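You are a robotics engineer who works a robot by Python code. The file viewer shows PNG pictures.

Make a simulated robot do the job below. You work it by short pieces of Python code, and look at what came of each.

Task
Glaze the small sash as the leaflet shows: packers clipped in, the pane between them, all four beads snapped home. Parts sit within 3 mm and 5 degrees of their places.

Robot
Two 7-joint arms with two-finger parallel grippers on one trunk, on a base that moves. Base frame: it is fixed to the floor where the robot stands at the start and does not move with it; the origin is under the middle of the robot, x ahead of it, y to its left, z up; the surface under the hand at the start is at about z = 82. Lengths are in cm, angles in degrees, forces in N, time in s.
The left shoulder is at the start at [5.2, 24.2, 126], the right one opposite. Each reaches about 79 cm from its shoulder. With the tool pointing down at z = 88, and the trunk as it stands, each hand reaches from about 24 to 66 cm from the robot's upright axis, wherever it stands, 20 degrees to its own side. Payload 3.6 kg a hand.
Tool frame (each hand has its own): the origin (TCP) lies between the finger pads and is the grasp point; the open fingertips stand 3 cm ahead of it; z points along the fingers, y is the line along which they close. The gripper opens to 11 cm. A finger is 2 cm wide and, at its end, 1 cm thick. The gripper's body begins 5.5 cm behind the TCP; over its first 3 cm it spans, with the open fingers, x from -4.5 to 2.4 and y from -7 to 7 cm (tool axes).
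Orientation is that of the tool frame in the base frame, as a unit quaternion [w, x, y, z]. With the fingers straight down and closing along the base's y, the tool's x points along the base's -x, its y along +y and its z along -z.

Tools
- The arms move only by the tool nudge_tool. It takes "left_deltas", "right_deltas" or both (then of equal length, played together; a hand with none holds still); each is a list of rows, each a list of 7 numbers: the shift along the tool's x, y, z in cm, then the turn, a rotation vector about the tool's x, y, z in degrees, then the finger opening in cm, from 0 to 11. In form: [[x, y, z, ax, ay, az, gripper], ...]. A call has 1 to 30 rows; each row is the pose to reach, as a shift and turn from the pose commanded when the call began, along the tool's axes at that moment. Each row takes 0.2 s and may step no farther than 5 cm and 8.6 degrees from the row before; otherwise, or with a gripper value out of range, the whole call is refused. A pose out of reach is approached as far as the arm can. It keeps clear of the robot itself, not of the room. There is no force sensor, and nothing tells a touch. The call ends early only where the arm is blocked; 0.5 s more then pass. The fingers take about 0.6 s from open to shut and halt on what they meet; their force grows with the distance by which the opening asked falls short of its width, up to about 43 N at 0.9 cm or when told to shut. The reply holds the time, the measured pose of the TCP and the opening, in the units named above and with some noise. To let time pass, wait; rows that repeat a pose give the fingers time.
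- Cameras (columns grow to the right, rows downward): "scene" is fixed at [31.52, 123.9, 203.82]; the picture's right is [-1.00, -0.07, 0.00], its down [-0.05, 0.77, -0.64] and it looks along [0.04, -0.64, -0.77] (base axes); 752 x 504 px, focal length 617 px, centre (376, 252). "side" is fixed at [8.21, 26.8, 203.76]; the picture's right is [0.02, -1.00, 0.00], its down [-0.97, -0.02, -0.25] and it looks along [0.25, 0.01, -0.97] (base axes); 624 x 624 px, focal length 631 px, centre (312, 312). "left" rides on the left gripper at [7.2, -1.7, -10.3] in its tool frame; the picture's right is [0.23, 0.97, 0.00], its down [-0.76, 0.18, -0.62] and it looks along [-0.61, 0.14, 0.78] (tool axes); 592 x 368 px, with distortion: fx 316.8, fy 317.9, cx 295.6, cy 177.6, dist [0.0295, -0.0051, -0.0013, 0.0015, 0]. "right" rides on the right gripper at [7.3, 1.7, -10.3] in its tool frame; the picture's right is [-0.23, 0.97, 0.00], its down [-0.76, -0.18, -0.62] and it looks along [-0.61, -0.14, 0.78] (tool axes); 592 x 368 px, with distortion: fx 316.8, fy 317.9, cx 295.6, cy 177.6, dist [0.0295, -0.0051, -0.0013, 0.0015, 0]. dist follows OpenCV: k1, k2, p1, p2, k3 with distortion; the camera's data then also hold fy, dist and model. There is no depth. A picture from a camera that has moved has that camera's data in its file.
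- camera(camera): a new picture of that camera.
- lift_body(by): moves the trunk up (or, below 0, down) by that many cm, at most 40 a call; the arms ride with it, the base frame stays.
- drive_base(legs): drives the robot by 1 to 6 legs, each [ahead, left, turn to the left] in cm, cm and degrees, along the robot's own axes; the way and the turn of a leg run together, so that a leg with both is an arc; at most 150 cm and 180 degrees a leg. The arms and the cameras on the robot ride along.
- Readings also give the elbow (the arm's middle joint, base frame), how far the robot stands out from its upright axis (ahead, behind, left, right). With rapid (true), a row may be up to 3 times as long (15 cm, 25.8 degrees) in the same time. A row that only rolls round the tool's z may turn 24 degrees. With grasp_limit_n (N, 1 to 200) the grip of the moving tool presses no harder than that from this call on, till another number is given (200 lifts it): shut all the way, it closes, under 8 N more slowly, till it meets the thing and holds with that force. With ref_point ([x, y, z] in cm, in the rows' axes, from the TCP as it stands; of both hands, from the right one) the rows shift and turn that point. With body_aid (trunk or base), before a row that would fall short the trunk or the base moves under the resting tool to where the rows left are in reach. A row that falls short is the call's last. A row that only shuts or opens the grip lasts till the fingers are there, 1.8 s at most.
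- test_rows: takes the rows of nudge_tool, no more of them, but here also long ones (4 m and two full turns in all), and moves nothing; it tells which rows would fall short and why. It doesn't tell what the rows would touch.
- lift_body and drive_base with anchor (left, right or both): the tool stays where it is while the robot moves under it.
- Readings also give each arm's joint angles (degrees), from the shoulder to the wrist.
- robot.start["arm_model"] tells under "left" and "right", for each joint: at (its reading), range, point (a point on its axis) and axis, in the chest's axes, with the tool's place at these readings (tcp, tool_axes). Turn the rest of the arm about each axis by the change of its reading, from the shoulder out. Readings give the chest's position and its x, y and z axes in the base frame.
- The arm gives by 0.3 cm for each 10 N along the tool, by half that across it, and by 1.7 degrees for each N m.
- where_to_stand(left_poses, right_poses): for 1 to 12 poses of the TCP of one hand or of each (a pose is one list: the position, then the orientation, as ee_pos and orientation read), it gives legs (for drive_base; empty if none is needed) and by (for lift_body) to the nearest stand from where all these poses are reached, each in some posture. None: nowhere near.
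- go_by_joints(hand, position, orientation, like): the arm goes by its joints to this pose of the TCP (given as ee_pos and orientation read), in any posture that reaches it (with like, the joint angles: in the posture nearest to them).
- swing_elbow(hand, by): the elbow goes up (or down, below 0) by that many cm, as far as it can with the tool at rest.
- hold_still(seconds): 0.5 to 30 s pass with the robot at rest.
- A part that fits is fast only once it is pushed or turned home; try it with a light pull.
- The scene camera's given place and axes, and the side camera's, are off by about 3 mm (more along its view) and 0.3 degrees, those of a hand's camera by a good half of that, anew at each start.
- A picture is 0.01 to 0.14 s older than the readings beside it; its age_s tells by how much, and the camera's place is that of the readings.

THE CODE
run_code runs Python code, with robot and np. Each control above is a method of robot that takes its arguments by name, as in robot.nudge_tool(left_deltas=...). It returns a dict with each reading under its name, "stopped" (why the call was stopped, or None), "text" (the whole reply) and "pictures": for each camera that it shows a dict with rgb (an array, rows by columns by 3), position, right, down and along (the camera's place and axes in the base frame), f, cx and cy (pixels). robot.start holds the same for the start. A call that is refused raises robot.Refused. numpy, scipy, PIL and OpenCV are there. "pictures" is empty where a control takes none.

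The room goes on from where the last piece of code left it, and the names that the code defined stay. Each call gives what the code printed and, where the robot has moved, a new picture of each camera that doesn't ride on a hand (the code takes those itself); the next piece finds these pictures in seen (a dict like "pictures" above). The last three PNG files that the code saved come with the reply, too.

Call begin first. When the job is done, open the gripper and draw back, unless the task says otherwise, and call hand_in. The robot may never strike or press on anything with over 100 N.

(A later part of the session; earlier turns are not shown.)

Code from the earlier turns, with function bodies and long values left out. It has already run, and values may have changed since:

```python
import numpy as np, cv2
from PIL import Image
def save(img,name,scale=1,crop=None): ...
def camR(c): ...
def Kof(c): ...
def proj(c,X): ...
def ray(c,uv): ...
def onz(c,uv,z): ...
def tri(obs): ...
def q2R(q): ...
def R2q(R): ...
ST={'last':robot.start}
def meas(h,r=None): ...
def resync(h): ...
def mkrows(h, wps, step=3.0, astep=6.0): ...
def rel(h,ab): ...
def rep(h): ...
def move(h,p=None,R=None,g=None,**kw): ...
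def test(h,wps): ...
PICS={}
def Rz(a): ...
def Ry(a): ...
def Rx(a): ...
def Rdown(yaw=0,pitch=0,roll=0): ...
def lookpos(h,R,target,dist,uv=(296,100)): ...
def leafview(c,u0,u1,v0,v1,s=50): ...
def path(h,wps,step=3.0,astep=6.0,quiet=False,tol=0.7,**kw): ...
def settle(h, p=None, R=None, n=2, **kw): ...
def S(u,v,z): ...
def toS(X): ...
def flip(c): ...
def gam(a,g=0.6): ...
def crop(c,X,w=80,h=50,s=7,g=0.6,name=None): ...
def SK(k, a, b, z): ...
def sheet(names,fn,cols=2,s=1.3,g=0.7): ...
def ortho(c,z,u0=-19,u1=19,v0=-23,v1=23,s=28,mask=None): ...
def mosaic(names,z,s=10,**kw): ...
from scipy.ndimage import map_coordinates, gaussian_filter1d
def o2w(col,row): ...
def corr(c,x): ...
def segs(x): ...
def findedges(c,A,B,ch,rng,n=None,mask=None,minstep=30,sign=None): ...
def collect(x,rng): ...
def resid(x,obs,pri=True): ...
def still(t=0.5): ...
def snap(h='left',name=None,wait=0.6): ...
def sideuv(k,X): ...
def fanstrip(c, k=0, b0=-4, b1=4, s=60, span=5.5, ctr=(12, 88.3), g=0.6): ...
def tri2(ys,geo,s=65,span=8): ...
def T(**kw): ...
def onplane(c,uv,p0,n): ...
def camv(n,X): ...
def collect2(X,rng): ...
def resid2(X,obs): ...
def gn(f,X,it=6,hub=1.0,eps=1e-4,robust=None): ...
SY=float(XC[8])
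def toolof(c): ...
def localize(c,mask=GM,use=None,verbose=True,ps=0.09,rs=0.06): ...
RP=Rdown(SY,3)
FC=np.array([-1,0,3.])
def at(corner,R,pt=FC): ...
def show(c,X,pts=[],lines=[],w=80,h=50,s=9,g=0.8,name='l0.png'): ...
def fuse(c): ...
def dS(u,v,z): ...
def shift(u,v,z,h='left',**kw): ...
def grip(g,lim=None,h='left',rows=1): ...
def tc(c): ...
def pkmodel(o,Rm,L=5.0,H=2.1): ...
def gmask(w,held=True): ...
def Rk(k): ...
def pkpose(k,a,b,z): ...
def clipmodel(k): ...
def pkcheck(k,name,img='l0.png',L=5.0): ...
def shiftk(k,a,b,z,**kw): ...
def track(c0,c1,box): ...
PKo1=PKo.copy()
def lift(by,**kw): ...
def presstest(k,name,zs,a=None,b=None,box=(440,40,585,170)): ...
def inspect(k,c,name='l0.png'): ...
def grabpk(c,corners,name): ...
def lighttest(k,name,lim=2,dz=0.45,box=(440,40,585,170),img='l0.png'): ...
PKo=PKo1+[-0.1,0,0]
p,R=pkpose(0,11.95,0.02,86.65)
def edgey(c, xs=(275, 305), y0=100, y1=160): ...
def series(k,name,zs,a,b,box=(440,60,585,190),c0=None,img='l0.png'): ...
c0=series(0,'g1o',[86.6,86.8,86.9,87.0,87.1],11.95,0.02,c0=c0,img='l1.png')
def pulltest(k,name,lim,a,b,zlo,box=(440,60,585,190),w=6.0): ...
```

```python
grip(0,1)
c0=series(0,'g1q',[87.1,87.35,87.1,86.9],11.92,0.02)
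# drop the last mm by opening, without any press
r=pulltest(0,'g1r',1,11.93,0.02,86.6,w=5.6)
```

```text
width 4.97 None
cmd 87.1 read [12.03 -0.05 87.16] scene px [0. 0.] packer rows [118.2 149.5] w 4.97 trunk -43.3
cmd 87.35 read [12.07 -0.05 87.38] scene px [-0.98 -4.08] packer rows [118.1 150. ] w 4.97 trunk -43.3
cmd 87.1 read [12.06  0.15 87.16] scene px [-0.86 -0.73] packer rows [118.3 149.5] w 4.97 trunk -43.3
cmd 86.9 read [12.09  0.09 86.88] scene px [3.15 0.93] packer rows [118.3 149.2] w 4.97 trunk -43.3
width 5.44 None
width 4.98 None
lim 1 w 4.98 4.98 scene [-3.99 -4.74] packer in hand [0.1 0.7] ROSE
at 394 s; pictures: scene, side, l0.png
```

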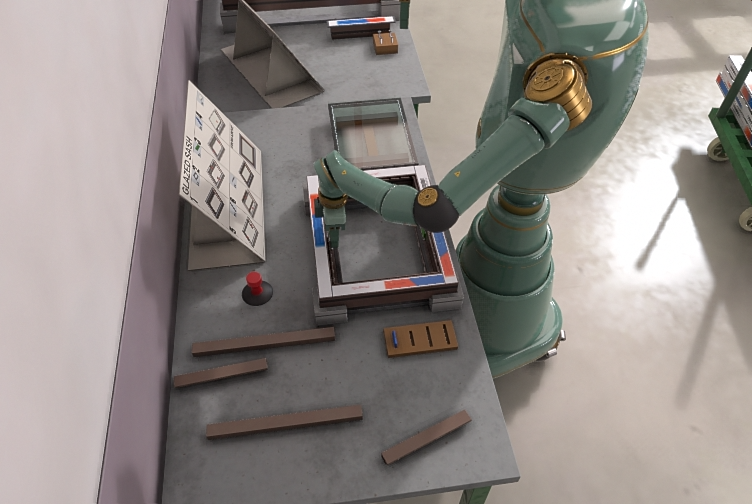

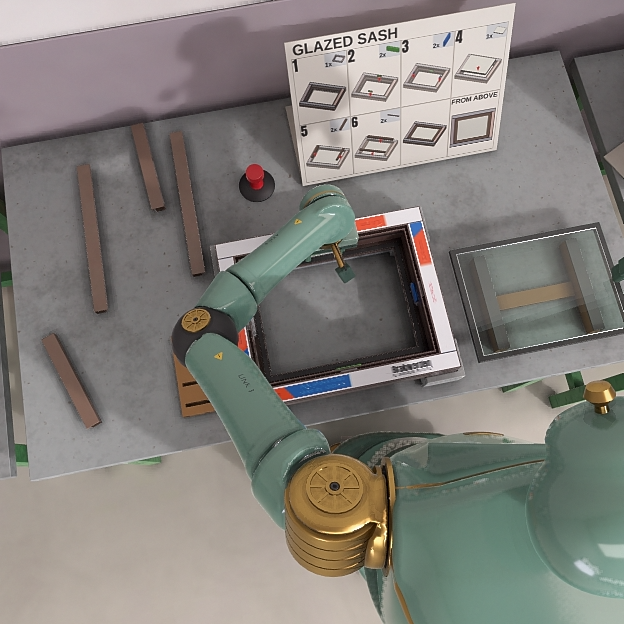

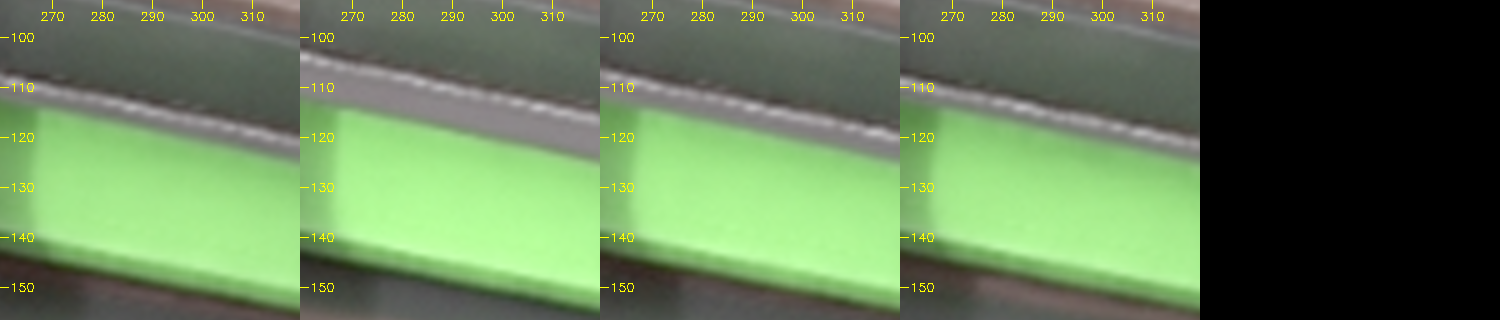

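```python
grip(0,35)
c0=series(0,'g1s',[86.8,86.1,86.65],11.96,0.02,img=None)
r=pulltest(0,'g1t',1,11.95,0.02,86.6,w=5.6)
```

```text
width 4.9 None
cmd 86.8 read [12.06  0.07 86.87] scene px [0. 0.] packer rows [119.9 151.1] w 4.9 trunk -43.3
cmd 86.1 read [11.98  0.1  86.59] scene px [2.01 3.39] packer rows [119.8 151.3] w 4.9 trunk -43.3
cmd 86.65 read [12.    0.11 86.59] scene px [1.49 3.67] packer rows [120.  151.2] w 4.9 trunk -43.3
width 5.57 None
width 4.96 None
lim 1 w 4.96 4.97 scene [-2.11 -3.14] packer in hand [-3.4 -4.2] STAYED
at 406 s; pictures: scene, side
```

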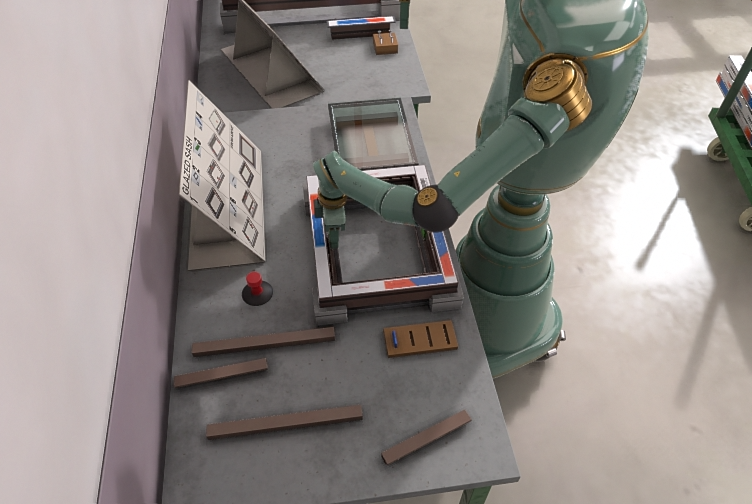

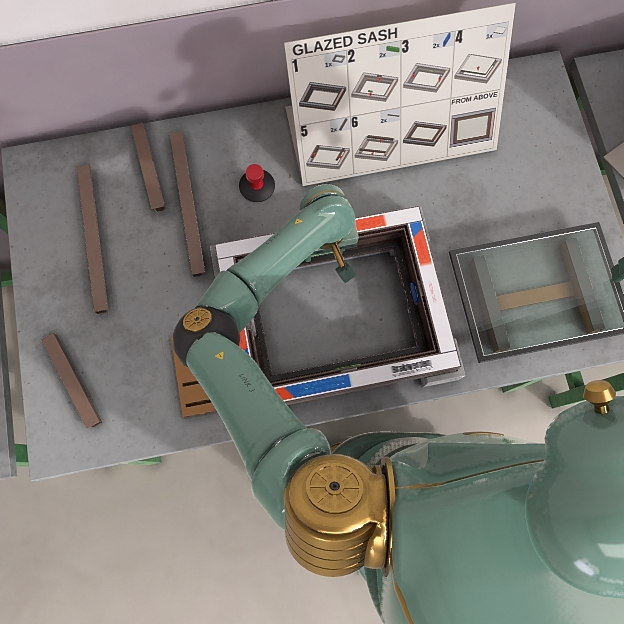

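```python
grip(6.6)
shiftk(0,-0.5,0,1.5,step=0.5,quiet=True); shiftk(0,-1.5,0,6,step=1.5,quiet=True)
move('left',S(0,0,101),Rdown(SY-90,3),step=2,quiet=True)
move('left',S(-5,0,100),Rdown(SY-180,3),step=2,quiet=True)
p,R=pkpose(2,11.5,0,92); move('left',p,R,g=6.2,step=2)
p,R=pkpose(2,11.9,0.03,88.5); move('left',p,R,step=1)
p,R=pkpose(2,12.0,0.05,86.6); move('left',p,R,step=0.4)
c,m,o=pkcheck(2,'g2n',img='l1.png')
```

```text
width 6.59 None
left pos [28.62 20.58 96.3 ] err [0.   0.17 0.12] rot err [-0.23  0.16 -0.18] w 6.18 j [48.1, 54.1, -76.5, 130.0, 92.4, -106.9, -60.8] stop None
left pos [28.21 20.59 92.57] err [-0.02  0.29 -0.11] rot err [-0.34  0.15 -0.06] w 6.18 j [42.3, 52.4, -75.9, 126.2, 85.5, -103.5, -64.3] stop None
left pos [28.3  20.33 90.71] err [ 0.16  0.07 -0.07] rot err [-0.1   0.06  0.05] w 6.17 j [40.4, 51.0, -76.4, 123.6, 82.0, -101.4, -65.9] stop None
loc [(1, 2)] dx [-0.    0.02 -0.    0.    0.   -0.01] res 0.31
packer at [11.82  0.18 86.63] cmd [12.    0.05 86.6 ] read [11.84  0.05 86.53] rot [ 0.22 -0.07 -0.02] w 6.17
at 421 s; pictures: scene, side, l1.png
```

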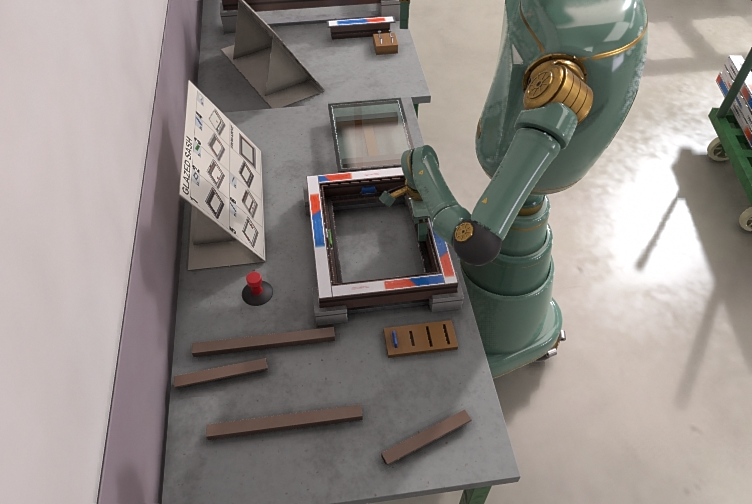

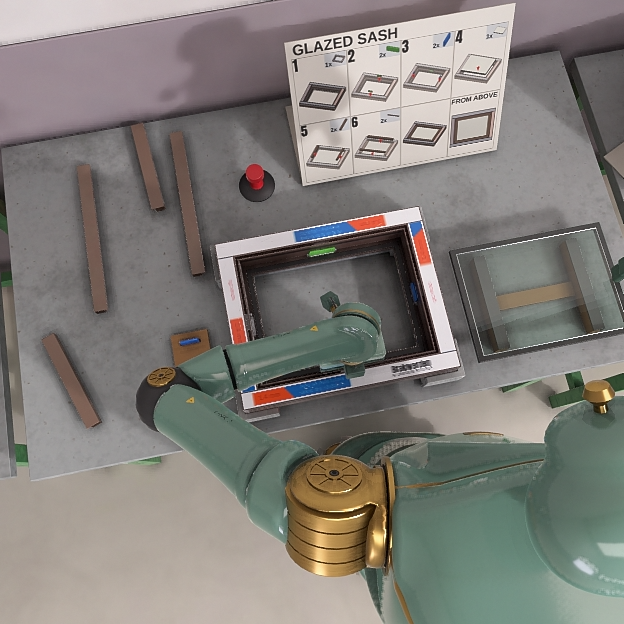

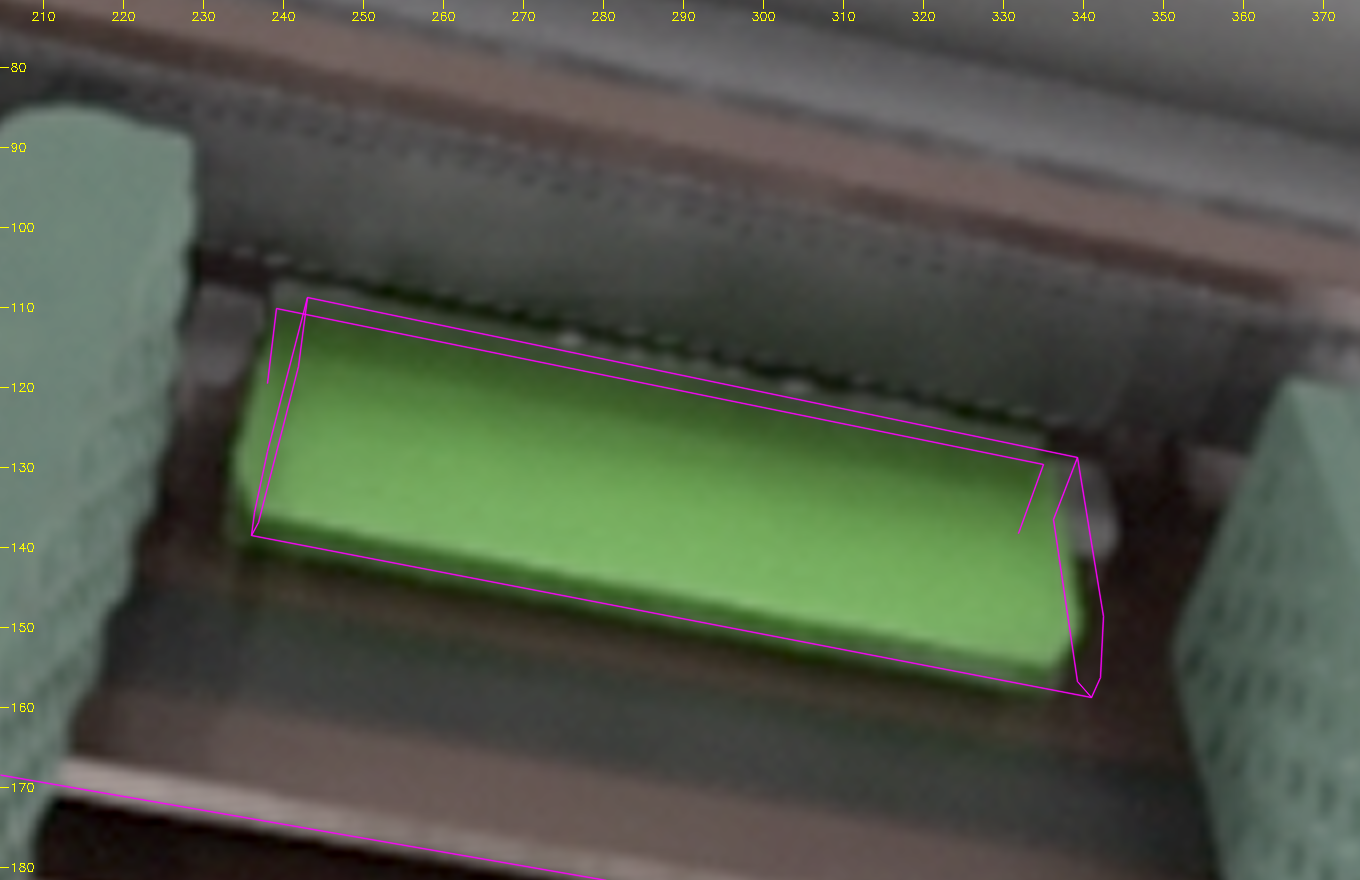

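```python
r=pulltest(2,'g2o',1,12.0,-0.08,86.6,w=5.6,box=(440,40,585,170))
Image.fromarray(np.hstack([crop(c,c['position']+ray(c,(290,128))[0]*16,60,35,6,0.6)[0] for c in(PICS['g2oa'],PICS['g2ob'])])).save('l0.png')
```

```text
width 5.55 None
width 4.97 None
lim 1 w 4.97 4.97 scene [-5.21 -5.57] packer in hand [3.6 0.7] ROSE
at 426 s; pictures: scene, side, l0.png
```

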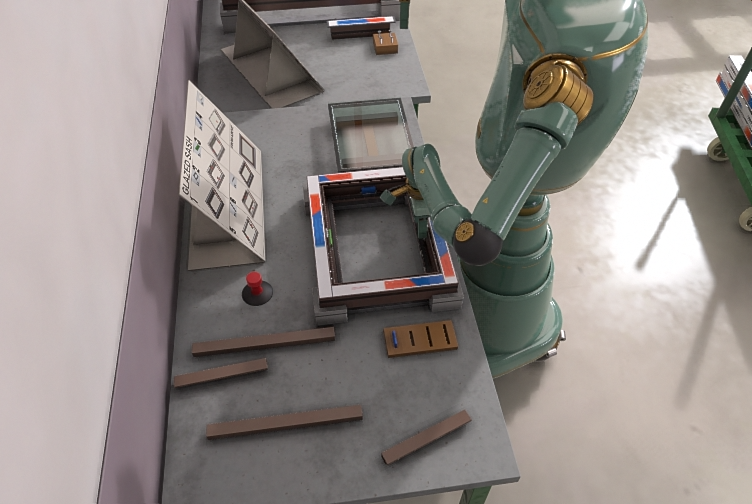

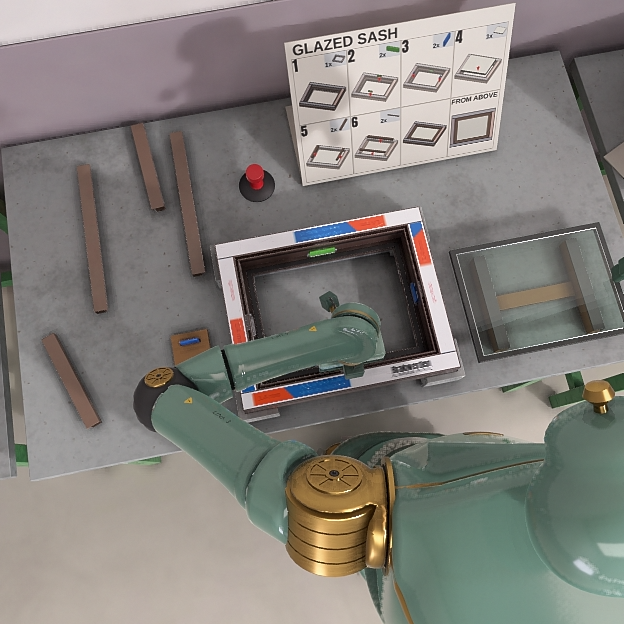

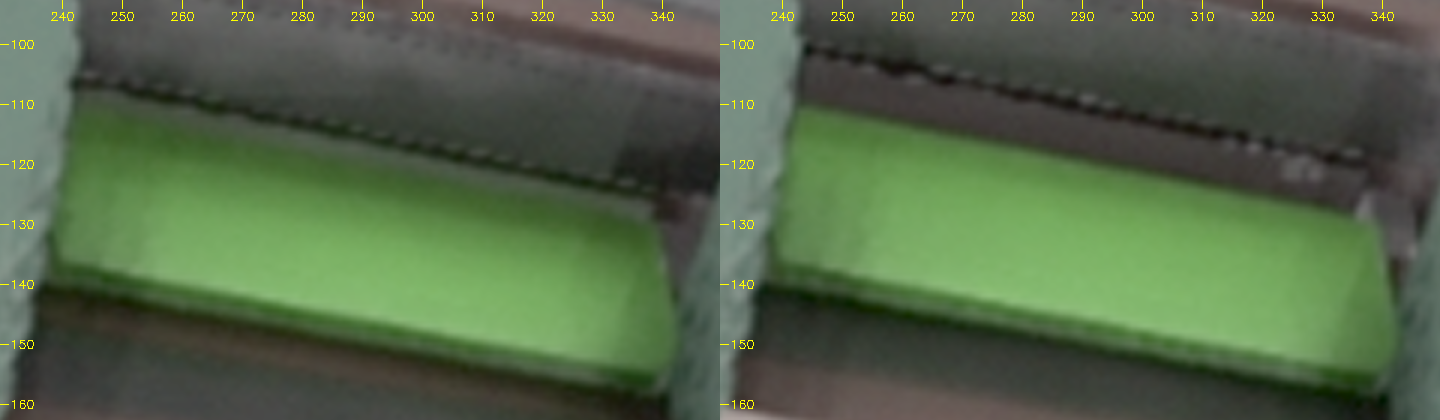

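```python
grip(0,35)
c0=series(2,'g2p',[86.8,86.5,85.9,86.35],12.05,-0.03,box=(440,40,585,170),img='l1.png')
grip(5.6)
r=pulltest(2,'g2q',1,12.02,-0.03,86.55,w=5.6,box=(440,40,585,170))
Image.fromarray(np.hstack([crop(c,c['position']+ray(c,(290,128))[0]*16,60,35,6,0.6)[0] for c in(PICS['g2qa'],PICS['g2qb'])])).save('l0.png')
```

```text
width 4.89 None
cmd 86.8 read [12.06 -0.06 86.98] scene px [0. 0.] packer rows [118.7 150.7] w 4.89 trunk -43.3
cmd 86.5 read [12.02 -0.16 86.63] scene px [3.12 2.88] packer rows [115.1 150.4] w 4.89 trunk -43.3
cmd 85.9 read [12.   -0.16 86.62] scene px [3.62 2.83] packer rows [115.2 150.6] w 4.89 trunk -43.3
cmd 86.35 read [12.   -0.17 86.62] scene px [3.61 2.69] packer rows [114.9 150.8] w 4.89 trunk -43.3
width 5.6 None
width 5.6 None
width 4.98 None
lim 1 w 4.98 4.99 scene [-3.88 -4.99] packer in hand [-2.6 -6. ] STAYED
at 439 s; pictures: scene, side, l1.png, l0.png
```

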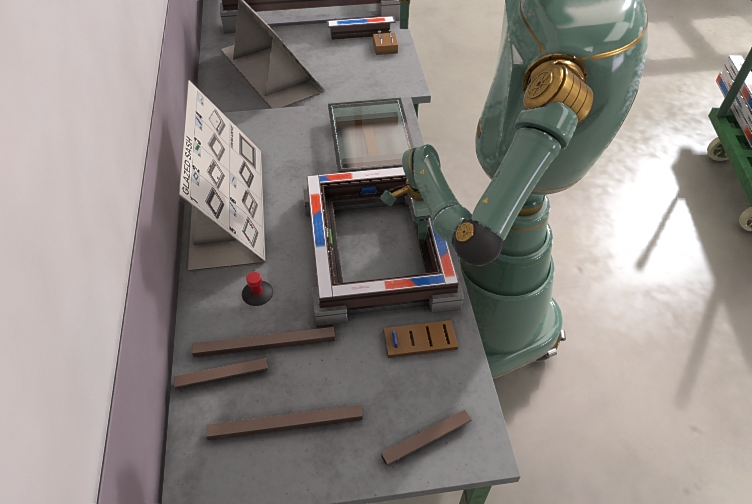

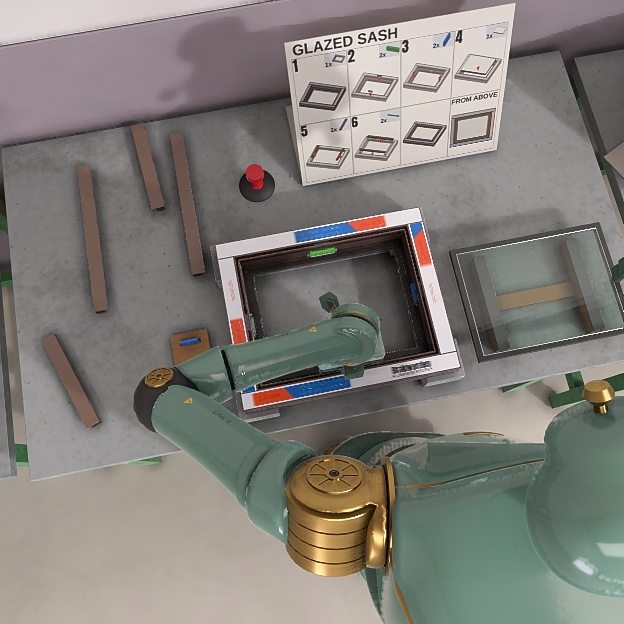

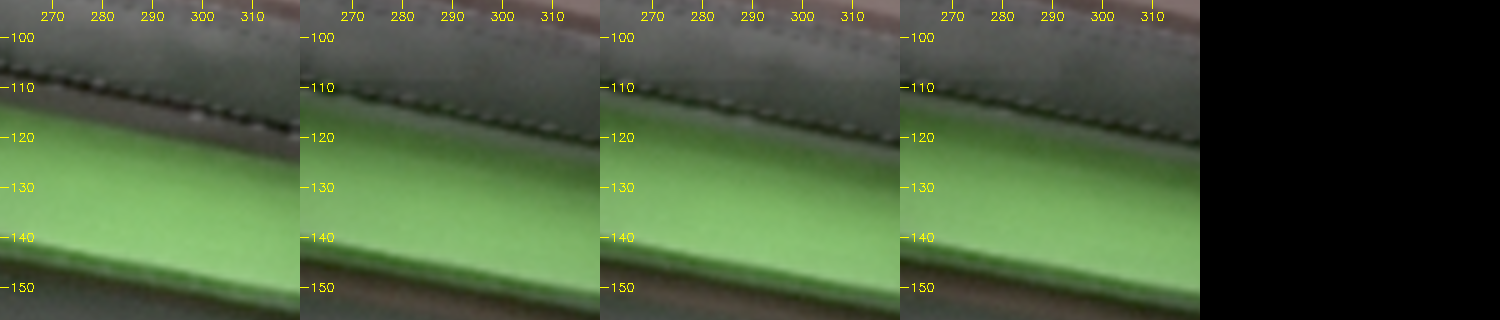

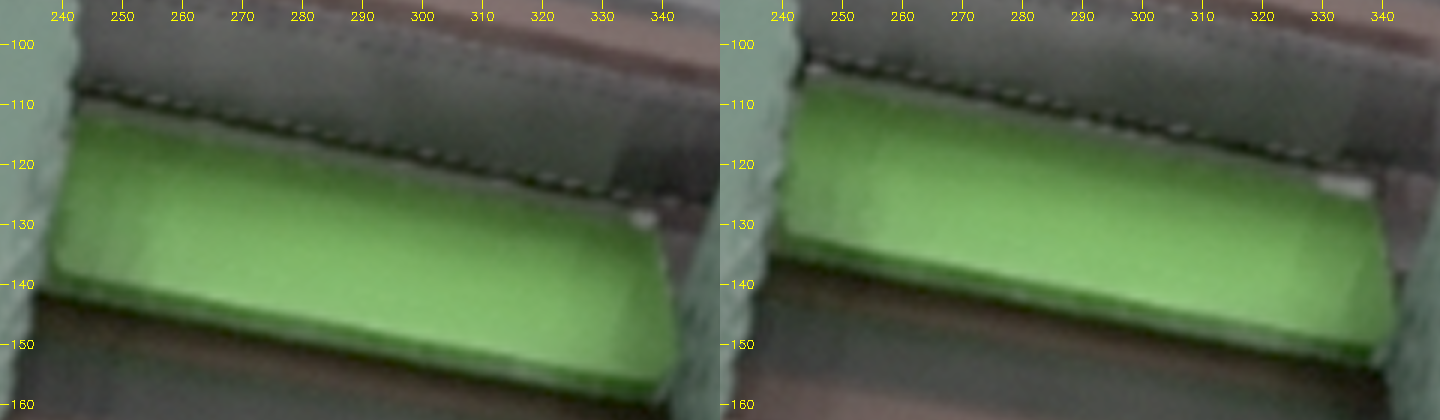

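```python
grip(6.4)
shiftk(2,-0.5,0,1.5,step=0.5,quiet=True); shiftk(2,-1.5,0,6,step=1.5,quiet=True)
move('left',S(0,-3,100),Rdown(SY-90,3),step=2,quiet=True)
PKo=PKo1+[-0.14,0,-0.05]
p,R=pkpose(1,15.5,0,92); move('left',p,R,g=4.9,step=2)
p,R=pkpose(1,15.9,-0.05,88.5); move('left',p,R,step=1)
p,R=pkpose(1,15.98,-0.05,86.7); move('left',p,R,step=0.4)
c,m,o=pkcheck(1,'b2o',img='l1.png',L=3.6)
```

```text
width 6.38 None
left pos [41.89  8.83 96.03] err [ 0.11  0.1  -0.1 ] rot err [ 0.08 -0.03 -0.11] w 4.89 j [61.0, 27.1, -79.2, 99.0, 94.8, -105.2, 24.5] stop None
left pos [41.73  8.17 92.63] err [-0.08 -0.16  0.  ] rot err [ 0.15  0.06 -0.11] w 4.89 j [57.4, 25.0, -79.8, 94.6, 89.3, -101.2, 20.9] stop None
left pos [41.99  8.36 90.76] err [ 0.16  0.1  -0.07] rot err [ 0.15  0.06 -0.11] w 4.89 j [55.7, 24.2, -79.8, 91.7, 86.7, -98.7, 18.2] stop None
loc [(0, 4), (3, 14)] dx [-0.01  0.08 -0.01  0.01  0.    0.01] res 0.08
packer at [15.89  0.13 86.75] cmd [15.98 -0.05 86.7 ] read [15.9   0.13 86.65] rot [ 0.14  0.18 -0.1 ] w 4.89
at 451 s; pictures: scene, side, l1.png
```

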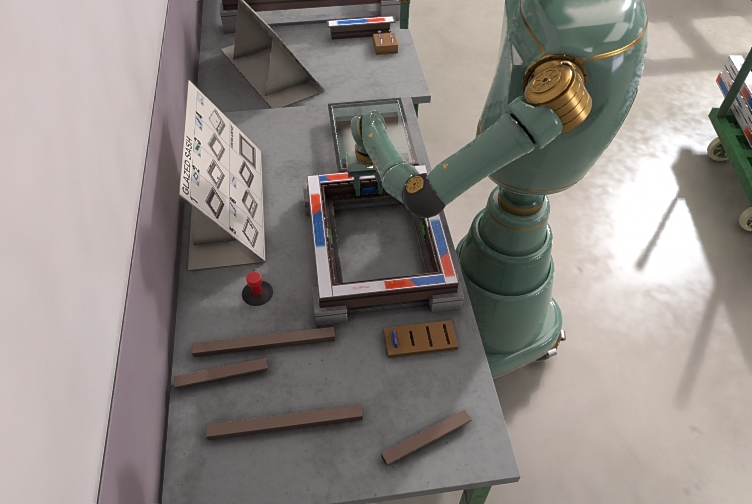

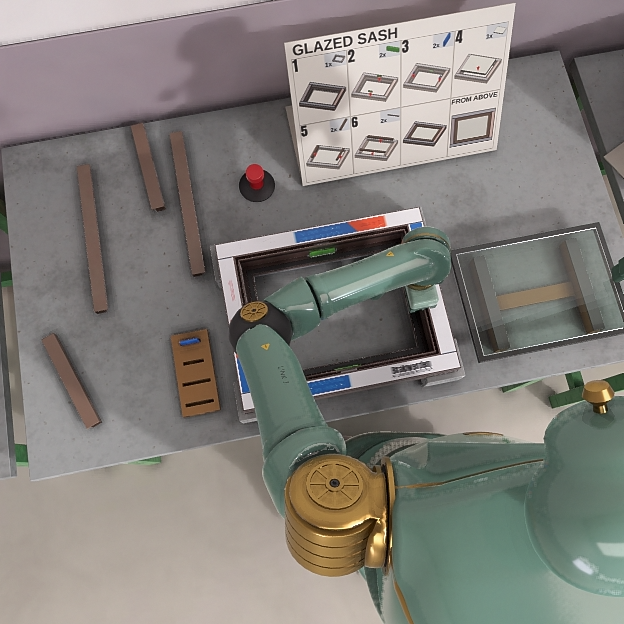

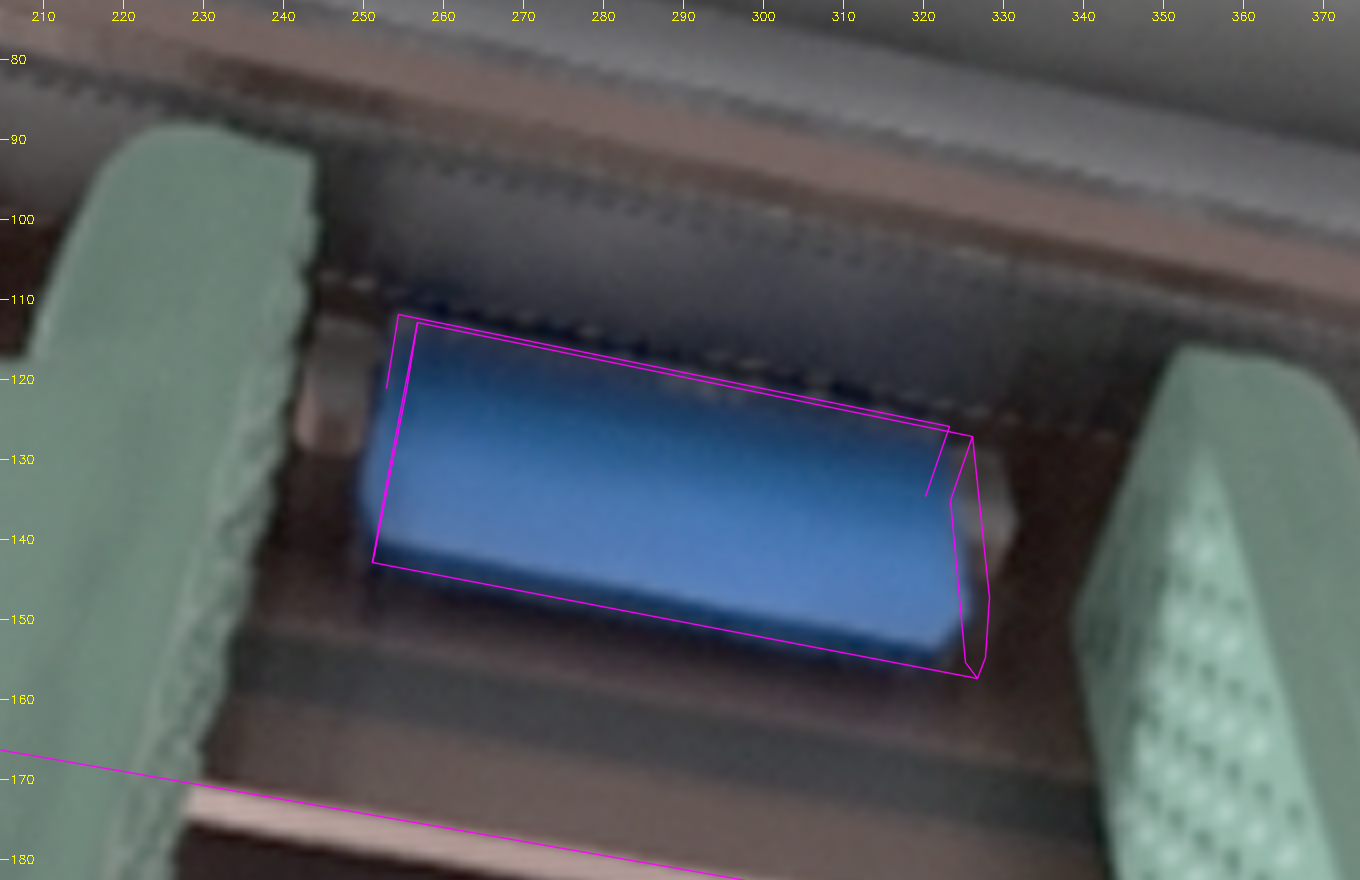

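```python
p,R=pkpose(1,15.98,-0.16,86.7); move('left',p,R,step=0.15,quiet=True)
grip(0,10); grip(0,35)
c0=series(1,'b2p',[87.3,86.85,86.6,86.0,86.5],16.04,-0.14,box=(440,40,585,170),img='l1.png')
grip(4.2)
r=pulltest(1,'b2q',1,16.0,-0.14,86.65,w=4.2,box=(440,40,585,170))
Image.fromarray(np.hstack([crop(c,c['position']+ray(c,(290,128))[0]*16,60,35,6,0.6)[0] for c in(PICS['b2qa'],PICS['b2qb'])])).save('l0.png')
```

```text
width 3.56 None
width 3.49 None
cmd 87.3 read [15.88 -0.05 87.3 ] scene px [0. 0.] packer rows [119.3 150.8] w 3.46 trunk -43.3
cmd 86.85 read [16.    0.06 86.91] scene px [4.73 6.34] packer rows [117.9 150.4] w 3.46 trunk -43.3
cmd 86.6 read [16.05 -0.06 86.7 ] scene px [7.18 7.21] packer rows [115.8 150.4] w 3.46 trunk -43.3
cmd 86.0 read [16.05 -0.06 86.7 ] scene px [8.06 6.46] packer rows [114.7 150.5] w 3.46 trunk -43.3
cmd 86.5 read [16.06 -0.06 86.7 ] scene px [8.02 6.8 ] packer rows [115.4 150.3] w 3.46 trunk -43.3
width 4.18 None
width 4.18 None
width 3.54 None
lim 1 w 3.54 3.54 scene [-8.25 -4.9 ] packer in hand [1.7 0. ] ROSE
at 469 s; pictures: scene, side, l1.png, l0.png
```

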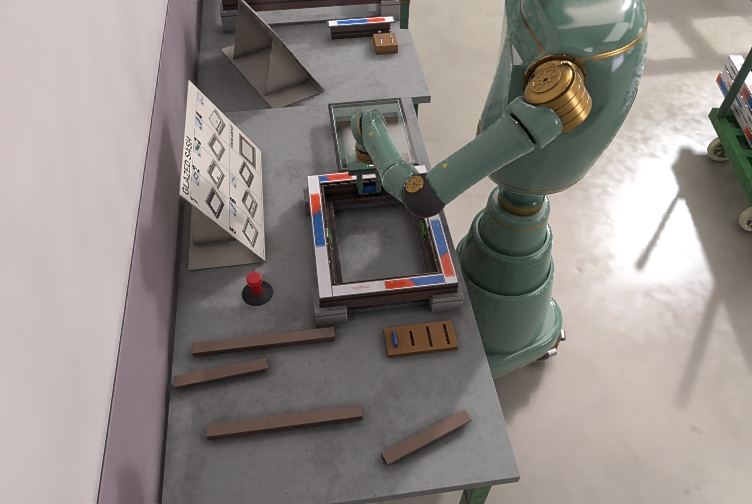

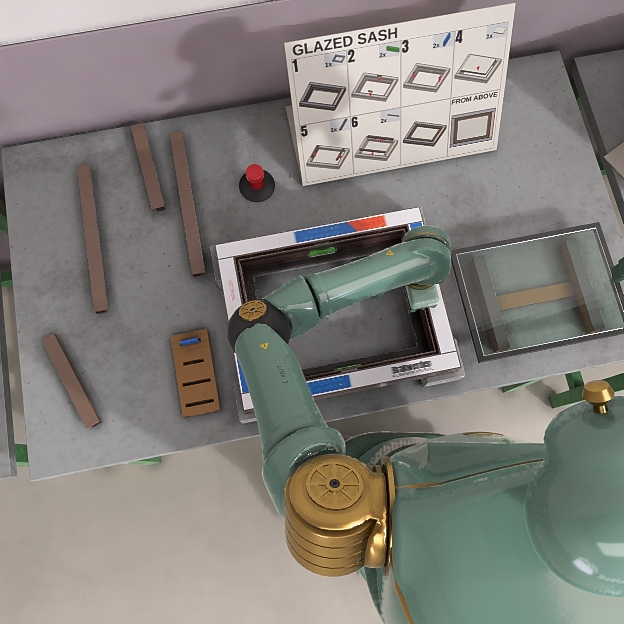

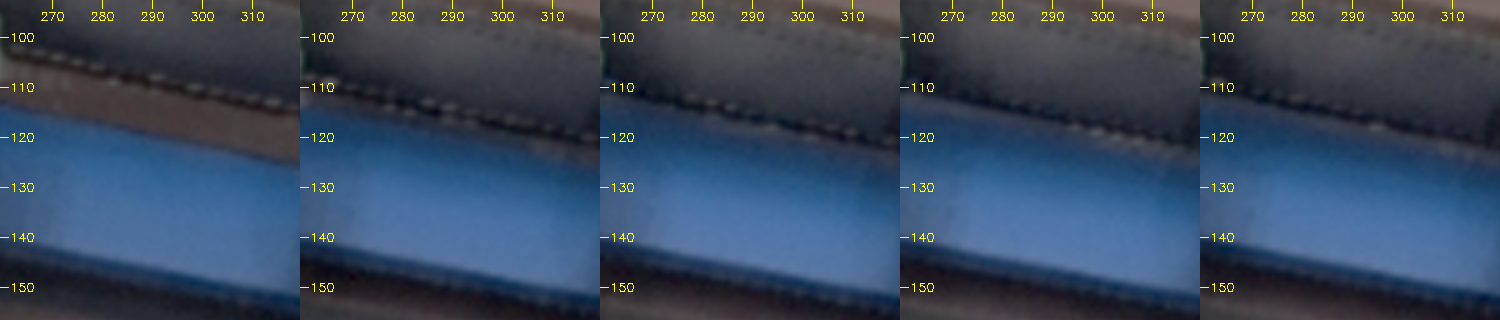

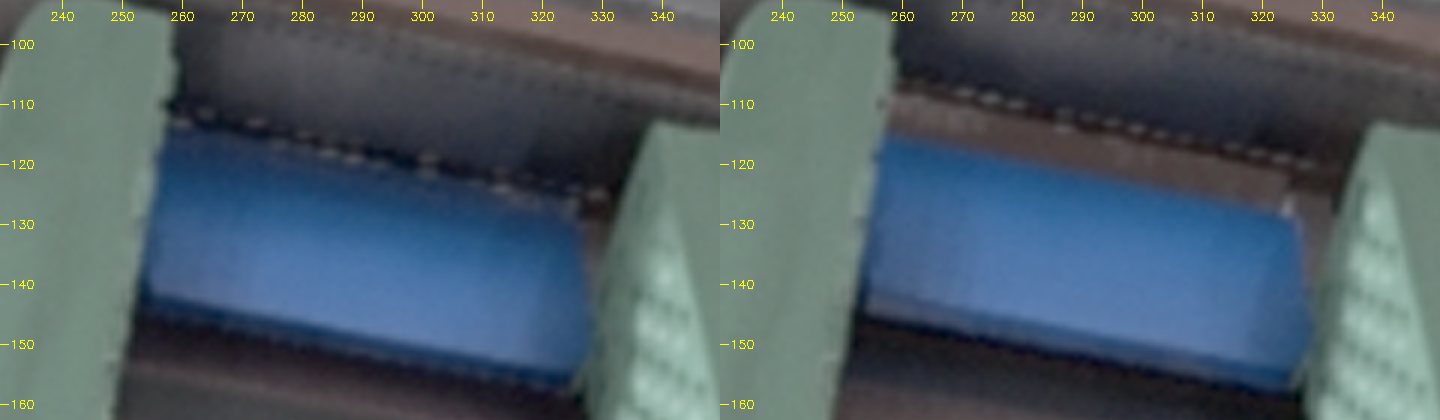

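```python
grip(0,35)
bx=(440,40,585,170)
c0=series(1,'b2r',[86.75,86.0,86.45],16.04,-0.12,box=bx,img=None)
grip(0,1); grip(0,1)
c0=series(1,'b2s',[86.55,86.7,86.8,86.9,87.0],16.02,-0.12,box=bx,c0=c0,img='l1.png')
```

```text
width 3.52 None
cmd 86.75 read [15.87 -0.11 86.75] scene px [0. 0.] packer rows [120.4 152.2] w 3.52 trunk -43.3
cmd 86.0 read [15.94 -0.17 86.61] scene px [1.98 0.01] packer rows [116.8 152.2] w 3.52 trunk -43.3
cmd 86.45 read [15.95 -0.17 86.62] scene px [1.7  0.18] packer rows [117.6 152.1] w 3.52 trunk -43.3
width 3.57 None
width 3.57 None
cmd 86.55 read [15.97 -0.17 86.62] scene px [1.47 1.14] packer rows [117.3 152. ] w 3.57 trunk -43.3
cmd 86.7 read [15.97 -0.16 86.63] scene px [1.94 1.18] packer rows [117.3 151.8] w 3.57 trunk -43.3
cmd 86.8 read [16.02  0.01 86.92] scene px [ 1.11 -1.84] packer rows [114.  151.4] w 3.57 trunk -43.3
cmd 86.9 read [16.02 -0.03 86.97] scene px [ 1.23 -2.4 ] packer rows [113.6 151.3] w 3.57 trunk -43.3
cmd 87.0 read [16.04 -0.14 87.11] scene px [-0.82 -4.31] packer rows [117.8 151.3] w 3.57 trunk -43.3
at 483 s; pictures: scene, side, l1.png
```

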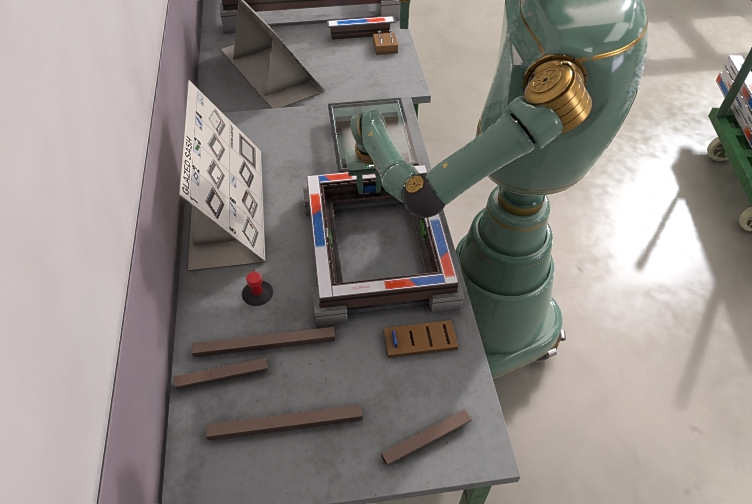

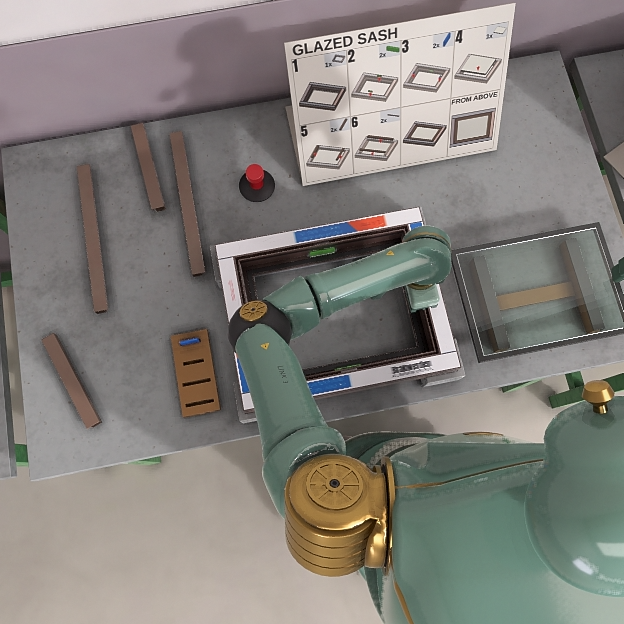

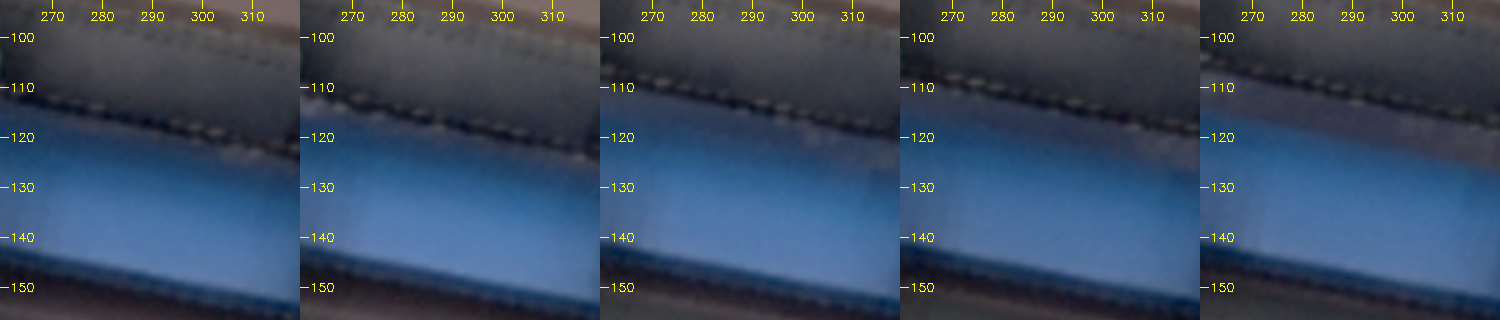

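```python
def postest(k,name,g,a,b,zlo,wopen,box,dz=0.45):
    grip(wopen,200)
    p,R=pkpose(k,a,b,zlo); move('left',p,R,step=0.15,quiet=True)
    grip(g); c0=snap('left',name+'a'); w0=ST['last']['left_width']
    p,R=pkpose(k,a,b,zlo+dz); move('left',p,R,step=0.06,quiet=True)
    c1=snap('left',name+'b'); sc=track(c0,c1,box); dp=edgey(c1)-edgey(c0)
    st=dp[1]<-1.5
    print('ask',g,'w',w0,ST['last']['left_width'],'scene',sc,'packer in hand',dp,'STAYED' if st else 'ROSE')
    return st
p,R=pkpose(1,16.02,-0.1,86.8); move('left',p,R,step=0.1,quiet=True)
for g in(3.62,3.58,3.54,3.5):
    if not postest(1,'b2t',g,16.0,-0.1,86.6,4.1,bx): break
gl=g
```

```text
width 4.07 None
width 3.61 None
ask 3.62 w 3.59 3.62 scene [-2.93 -4.86] packer in hand [ 2.8 -0.7] ROSE
at 489 s; pictures: scene, side
```

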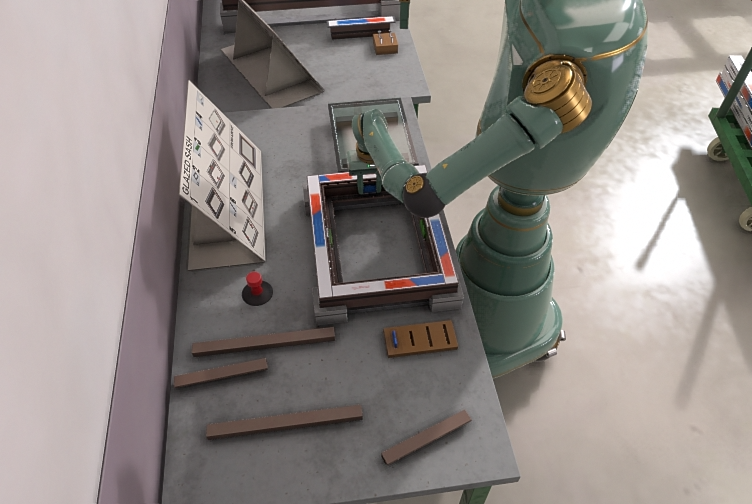

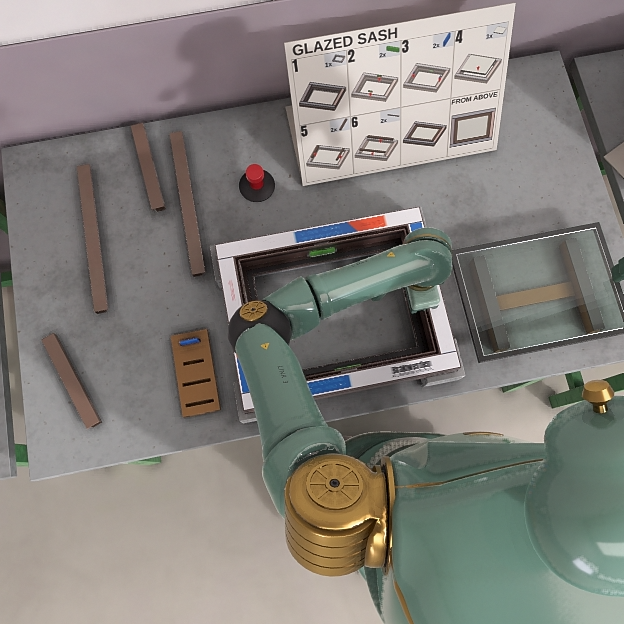

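```python
grip(0,35)
c0=series(1,'b2u',[86.75,86.0,86.45],16.04,-0.1,box=bx,img=None)
r=postest(1,'b2v',3.62,16.0,-0.1,86.6,4.1,bx)
Image.fromarray(np.hstack([crop(c,c['position']+ray(c,(290,128))[0]*16,60,35,6,0.6)[0] for c in(PICS['b2va'],PICS['b2vb'])])).save('l0.png')
```

```text
width 3.51 None
cmd 86.75 read [16.07 -0.06 86.7 ] scene px [0. 0.] packer rows [114.7 150.8] w 3.51 trunk -43.3
cmd 86.0 read [16.02 -0.15 86.61] scene px [0.19 2.25] packer rows [115.9 151.3] w 3.51 trunk -43.3
cmd 86.45 read [16.04 -0.15 86.61] scene px [-0.11  2.41] packer rows [116.1 151.4] w 3.51 trunk -43.3
width 4.12 None
width 3.58 None
ask 3.62 w 3.58 3.58 scene [-5.75 -1.9 ] packer in hand [-0.7 -2.2] STAYED
at 499 s; pictures: scene, side, l0.png
```

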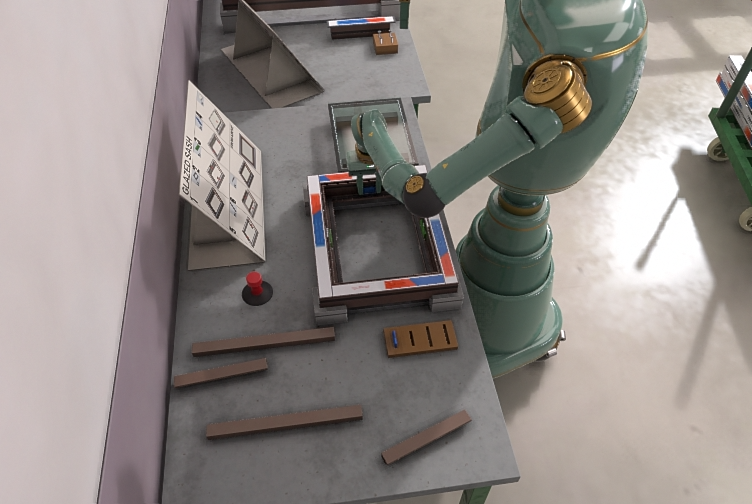

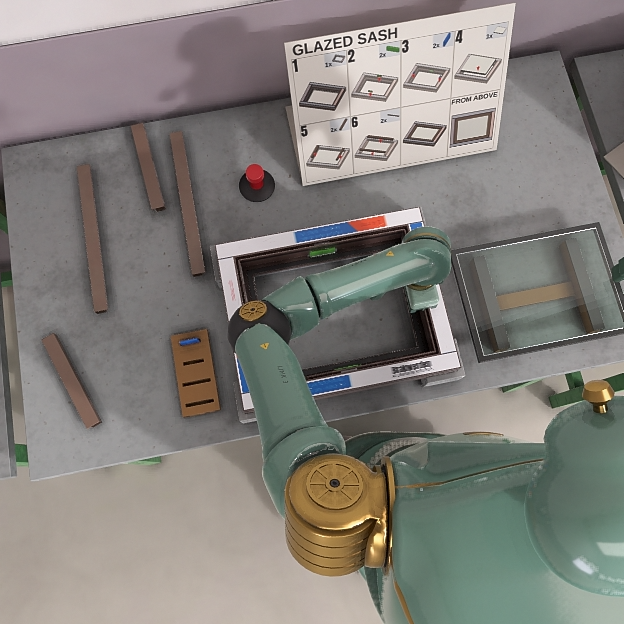

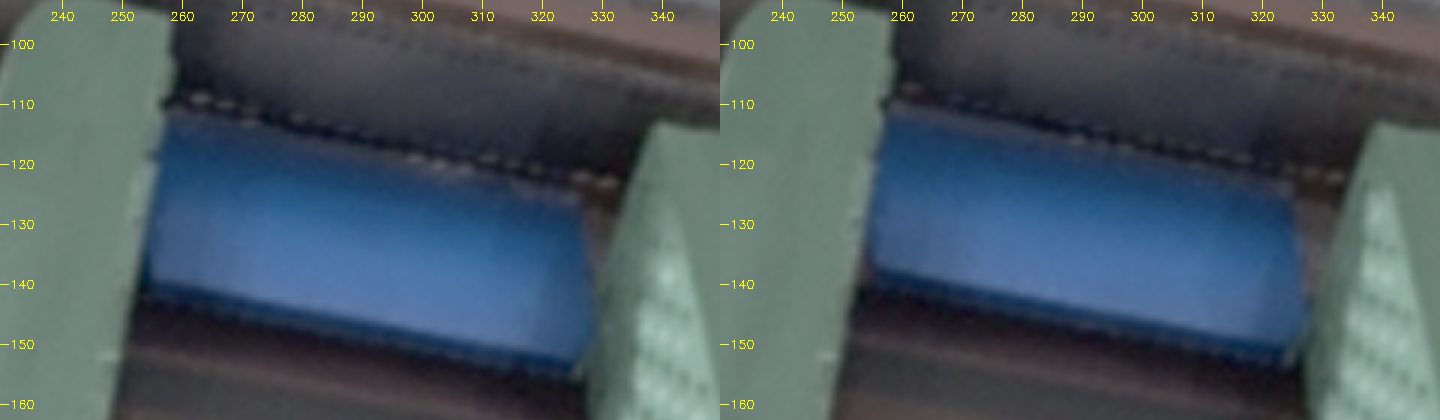

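```python
grip(5.2,200); c=snap('left','b2w')
a=crop(c,c['position']+ray(c,(290,128))[0]*16,60,35,6,0.6,name='l0.png')
shiftk(1,-0.5,0,1.5,step=0.5,quiet=True); shiftk(1,-1.5,0,6,step=1.5,quiet=True)
move('left',S(0,3,102),Rdown(SY-60,0),step=2,quiet=True)
move('left',S(0,10,102),Rdown(SY,0),step=2,quiet=True)
move('left',S(0,28.4,100),RP,step=2,g=5.2,quiet=True)
move('left',at(S(0.1,28.5,85.8),RP),RP,step=1.5)
c=fuse(snap('left','b1a')); p,R=toolof(c); print('finger corner',toS(p+R@FC))
show(c,S(0,28.4,84.5),pts=[S(-0.38,28.47+b,83.42) for b in(-2.0,2.0)],name='l1.png',h=40)
```

```text
width 5.21 None
left pos [31.56 50.21 88.89] err [ 0.07 -0.05  0.15] rot err [0.02 0.01 0.04] w 5.21 j [44.6, 81.9, -82.9, 97.1, 88.8, -56.0, 48.5] stop None
finger corner [ 0.12 28.4  85.91]
at 513 s; pictures: scene, side, l0.png, l1.png
```

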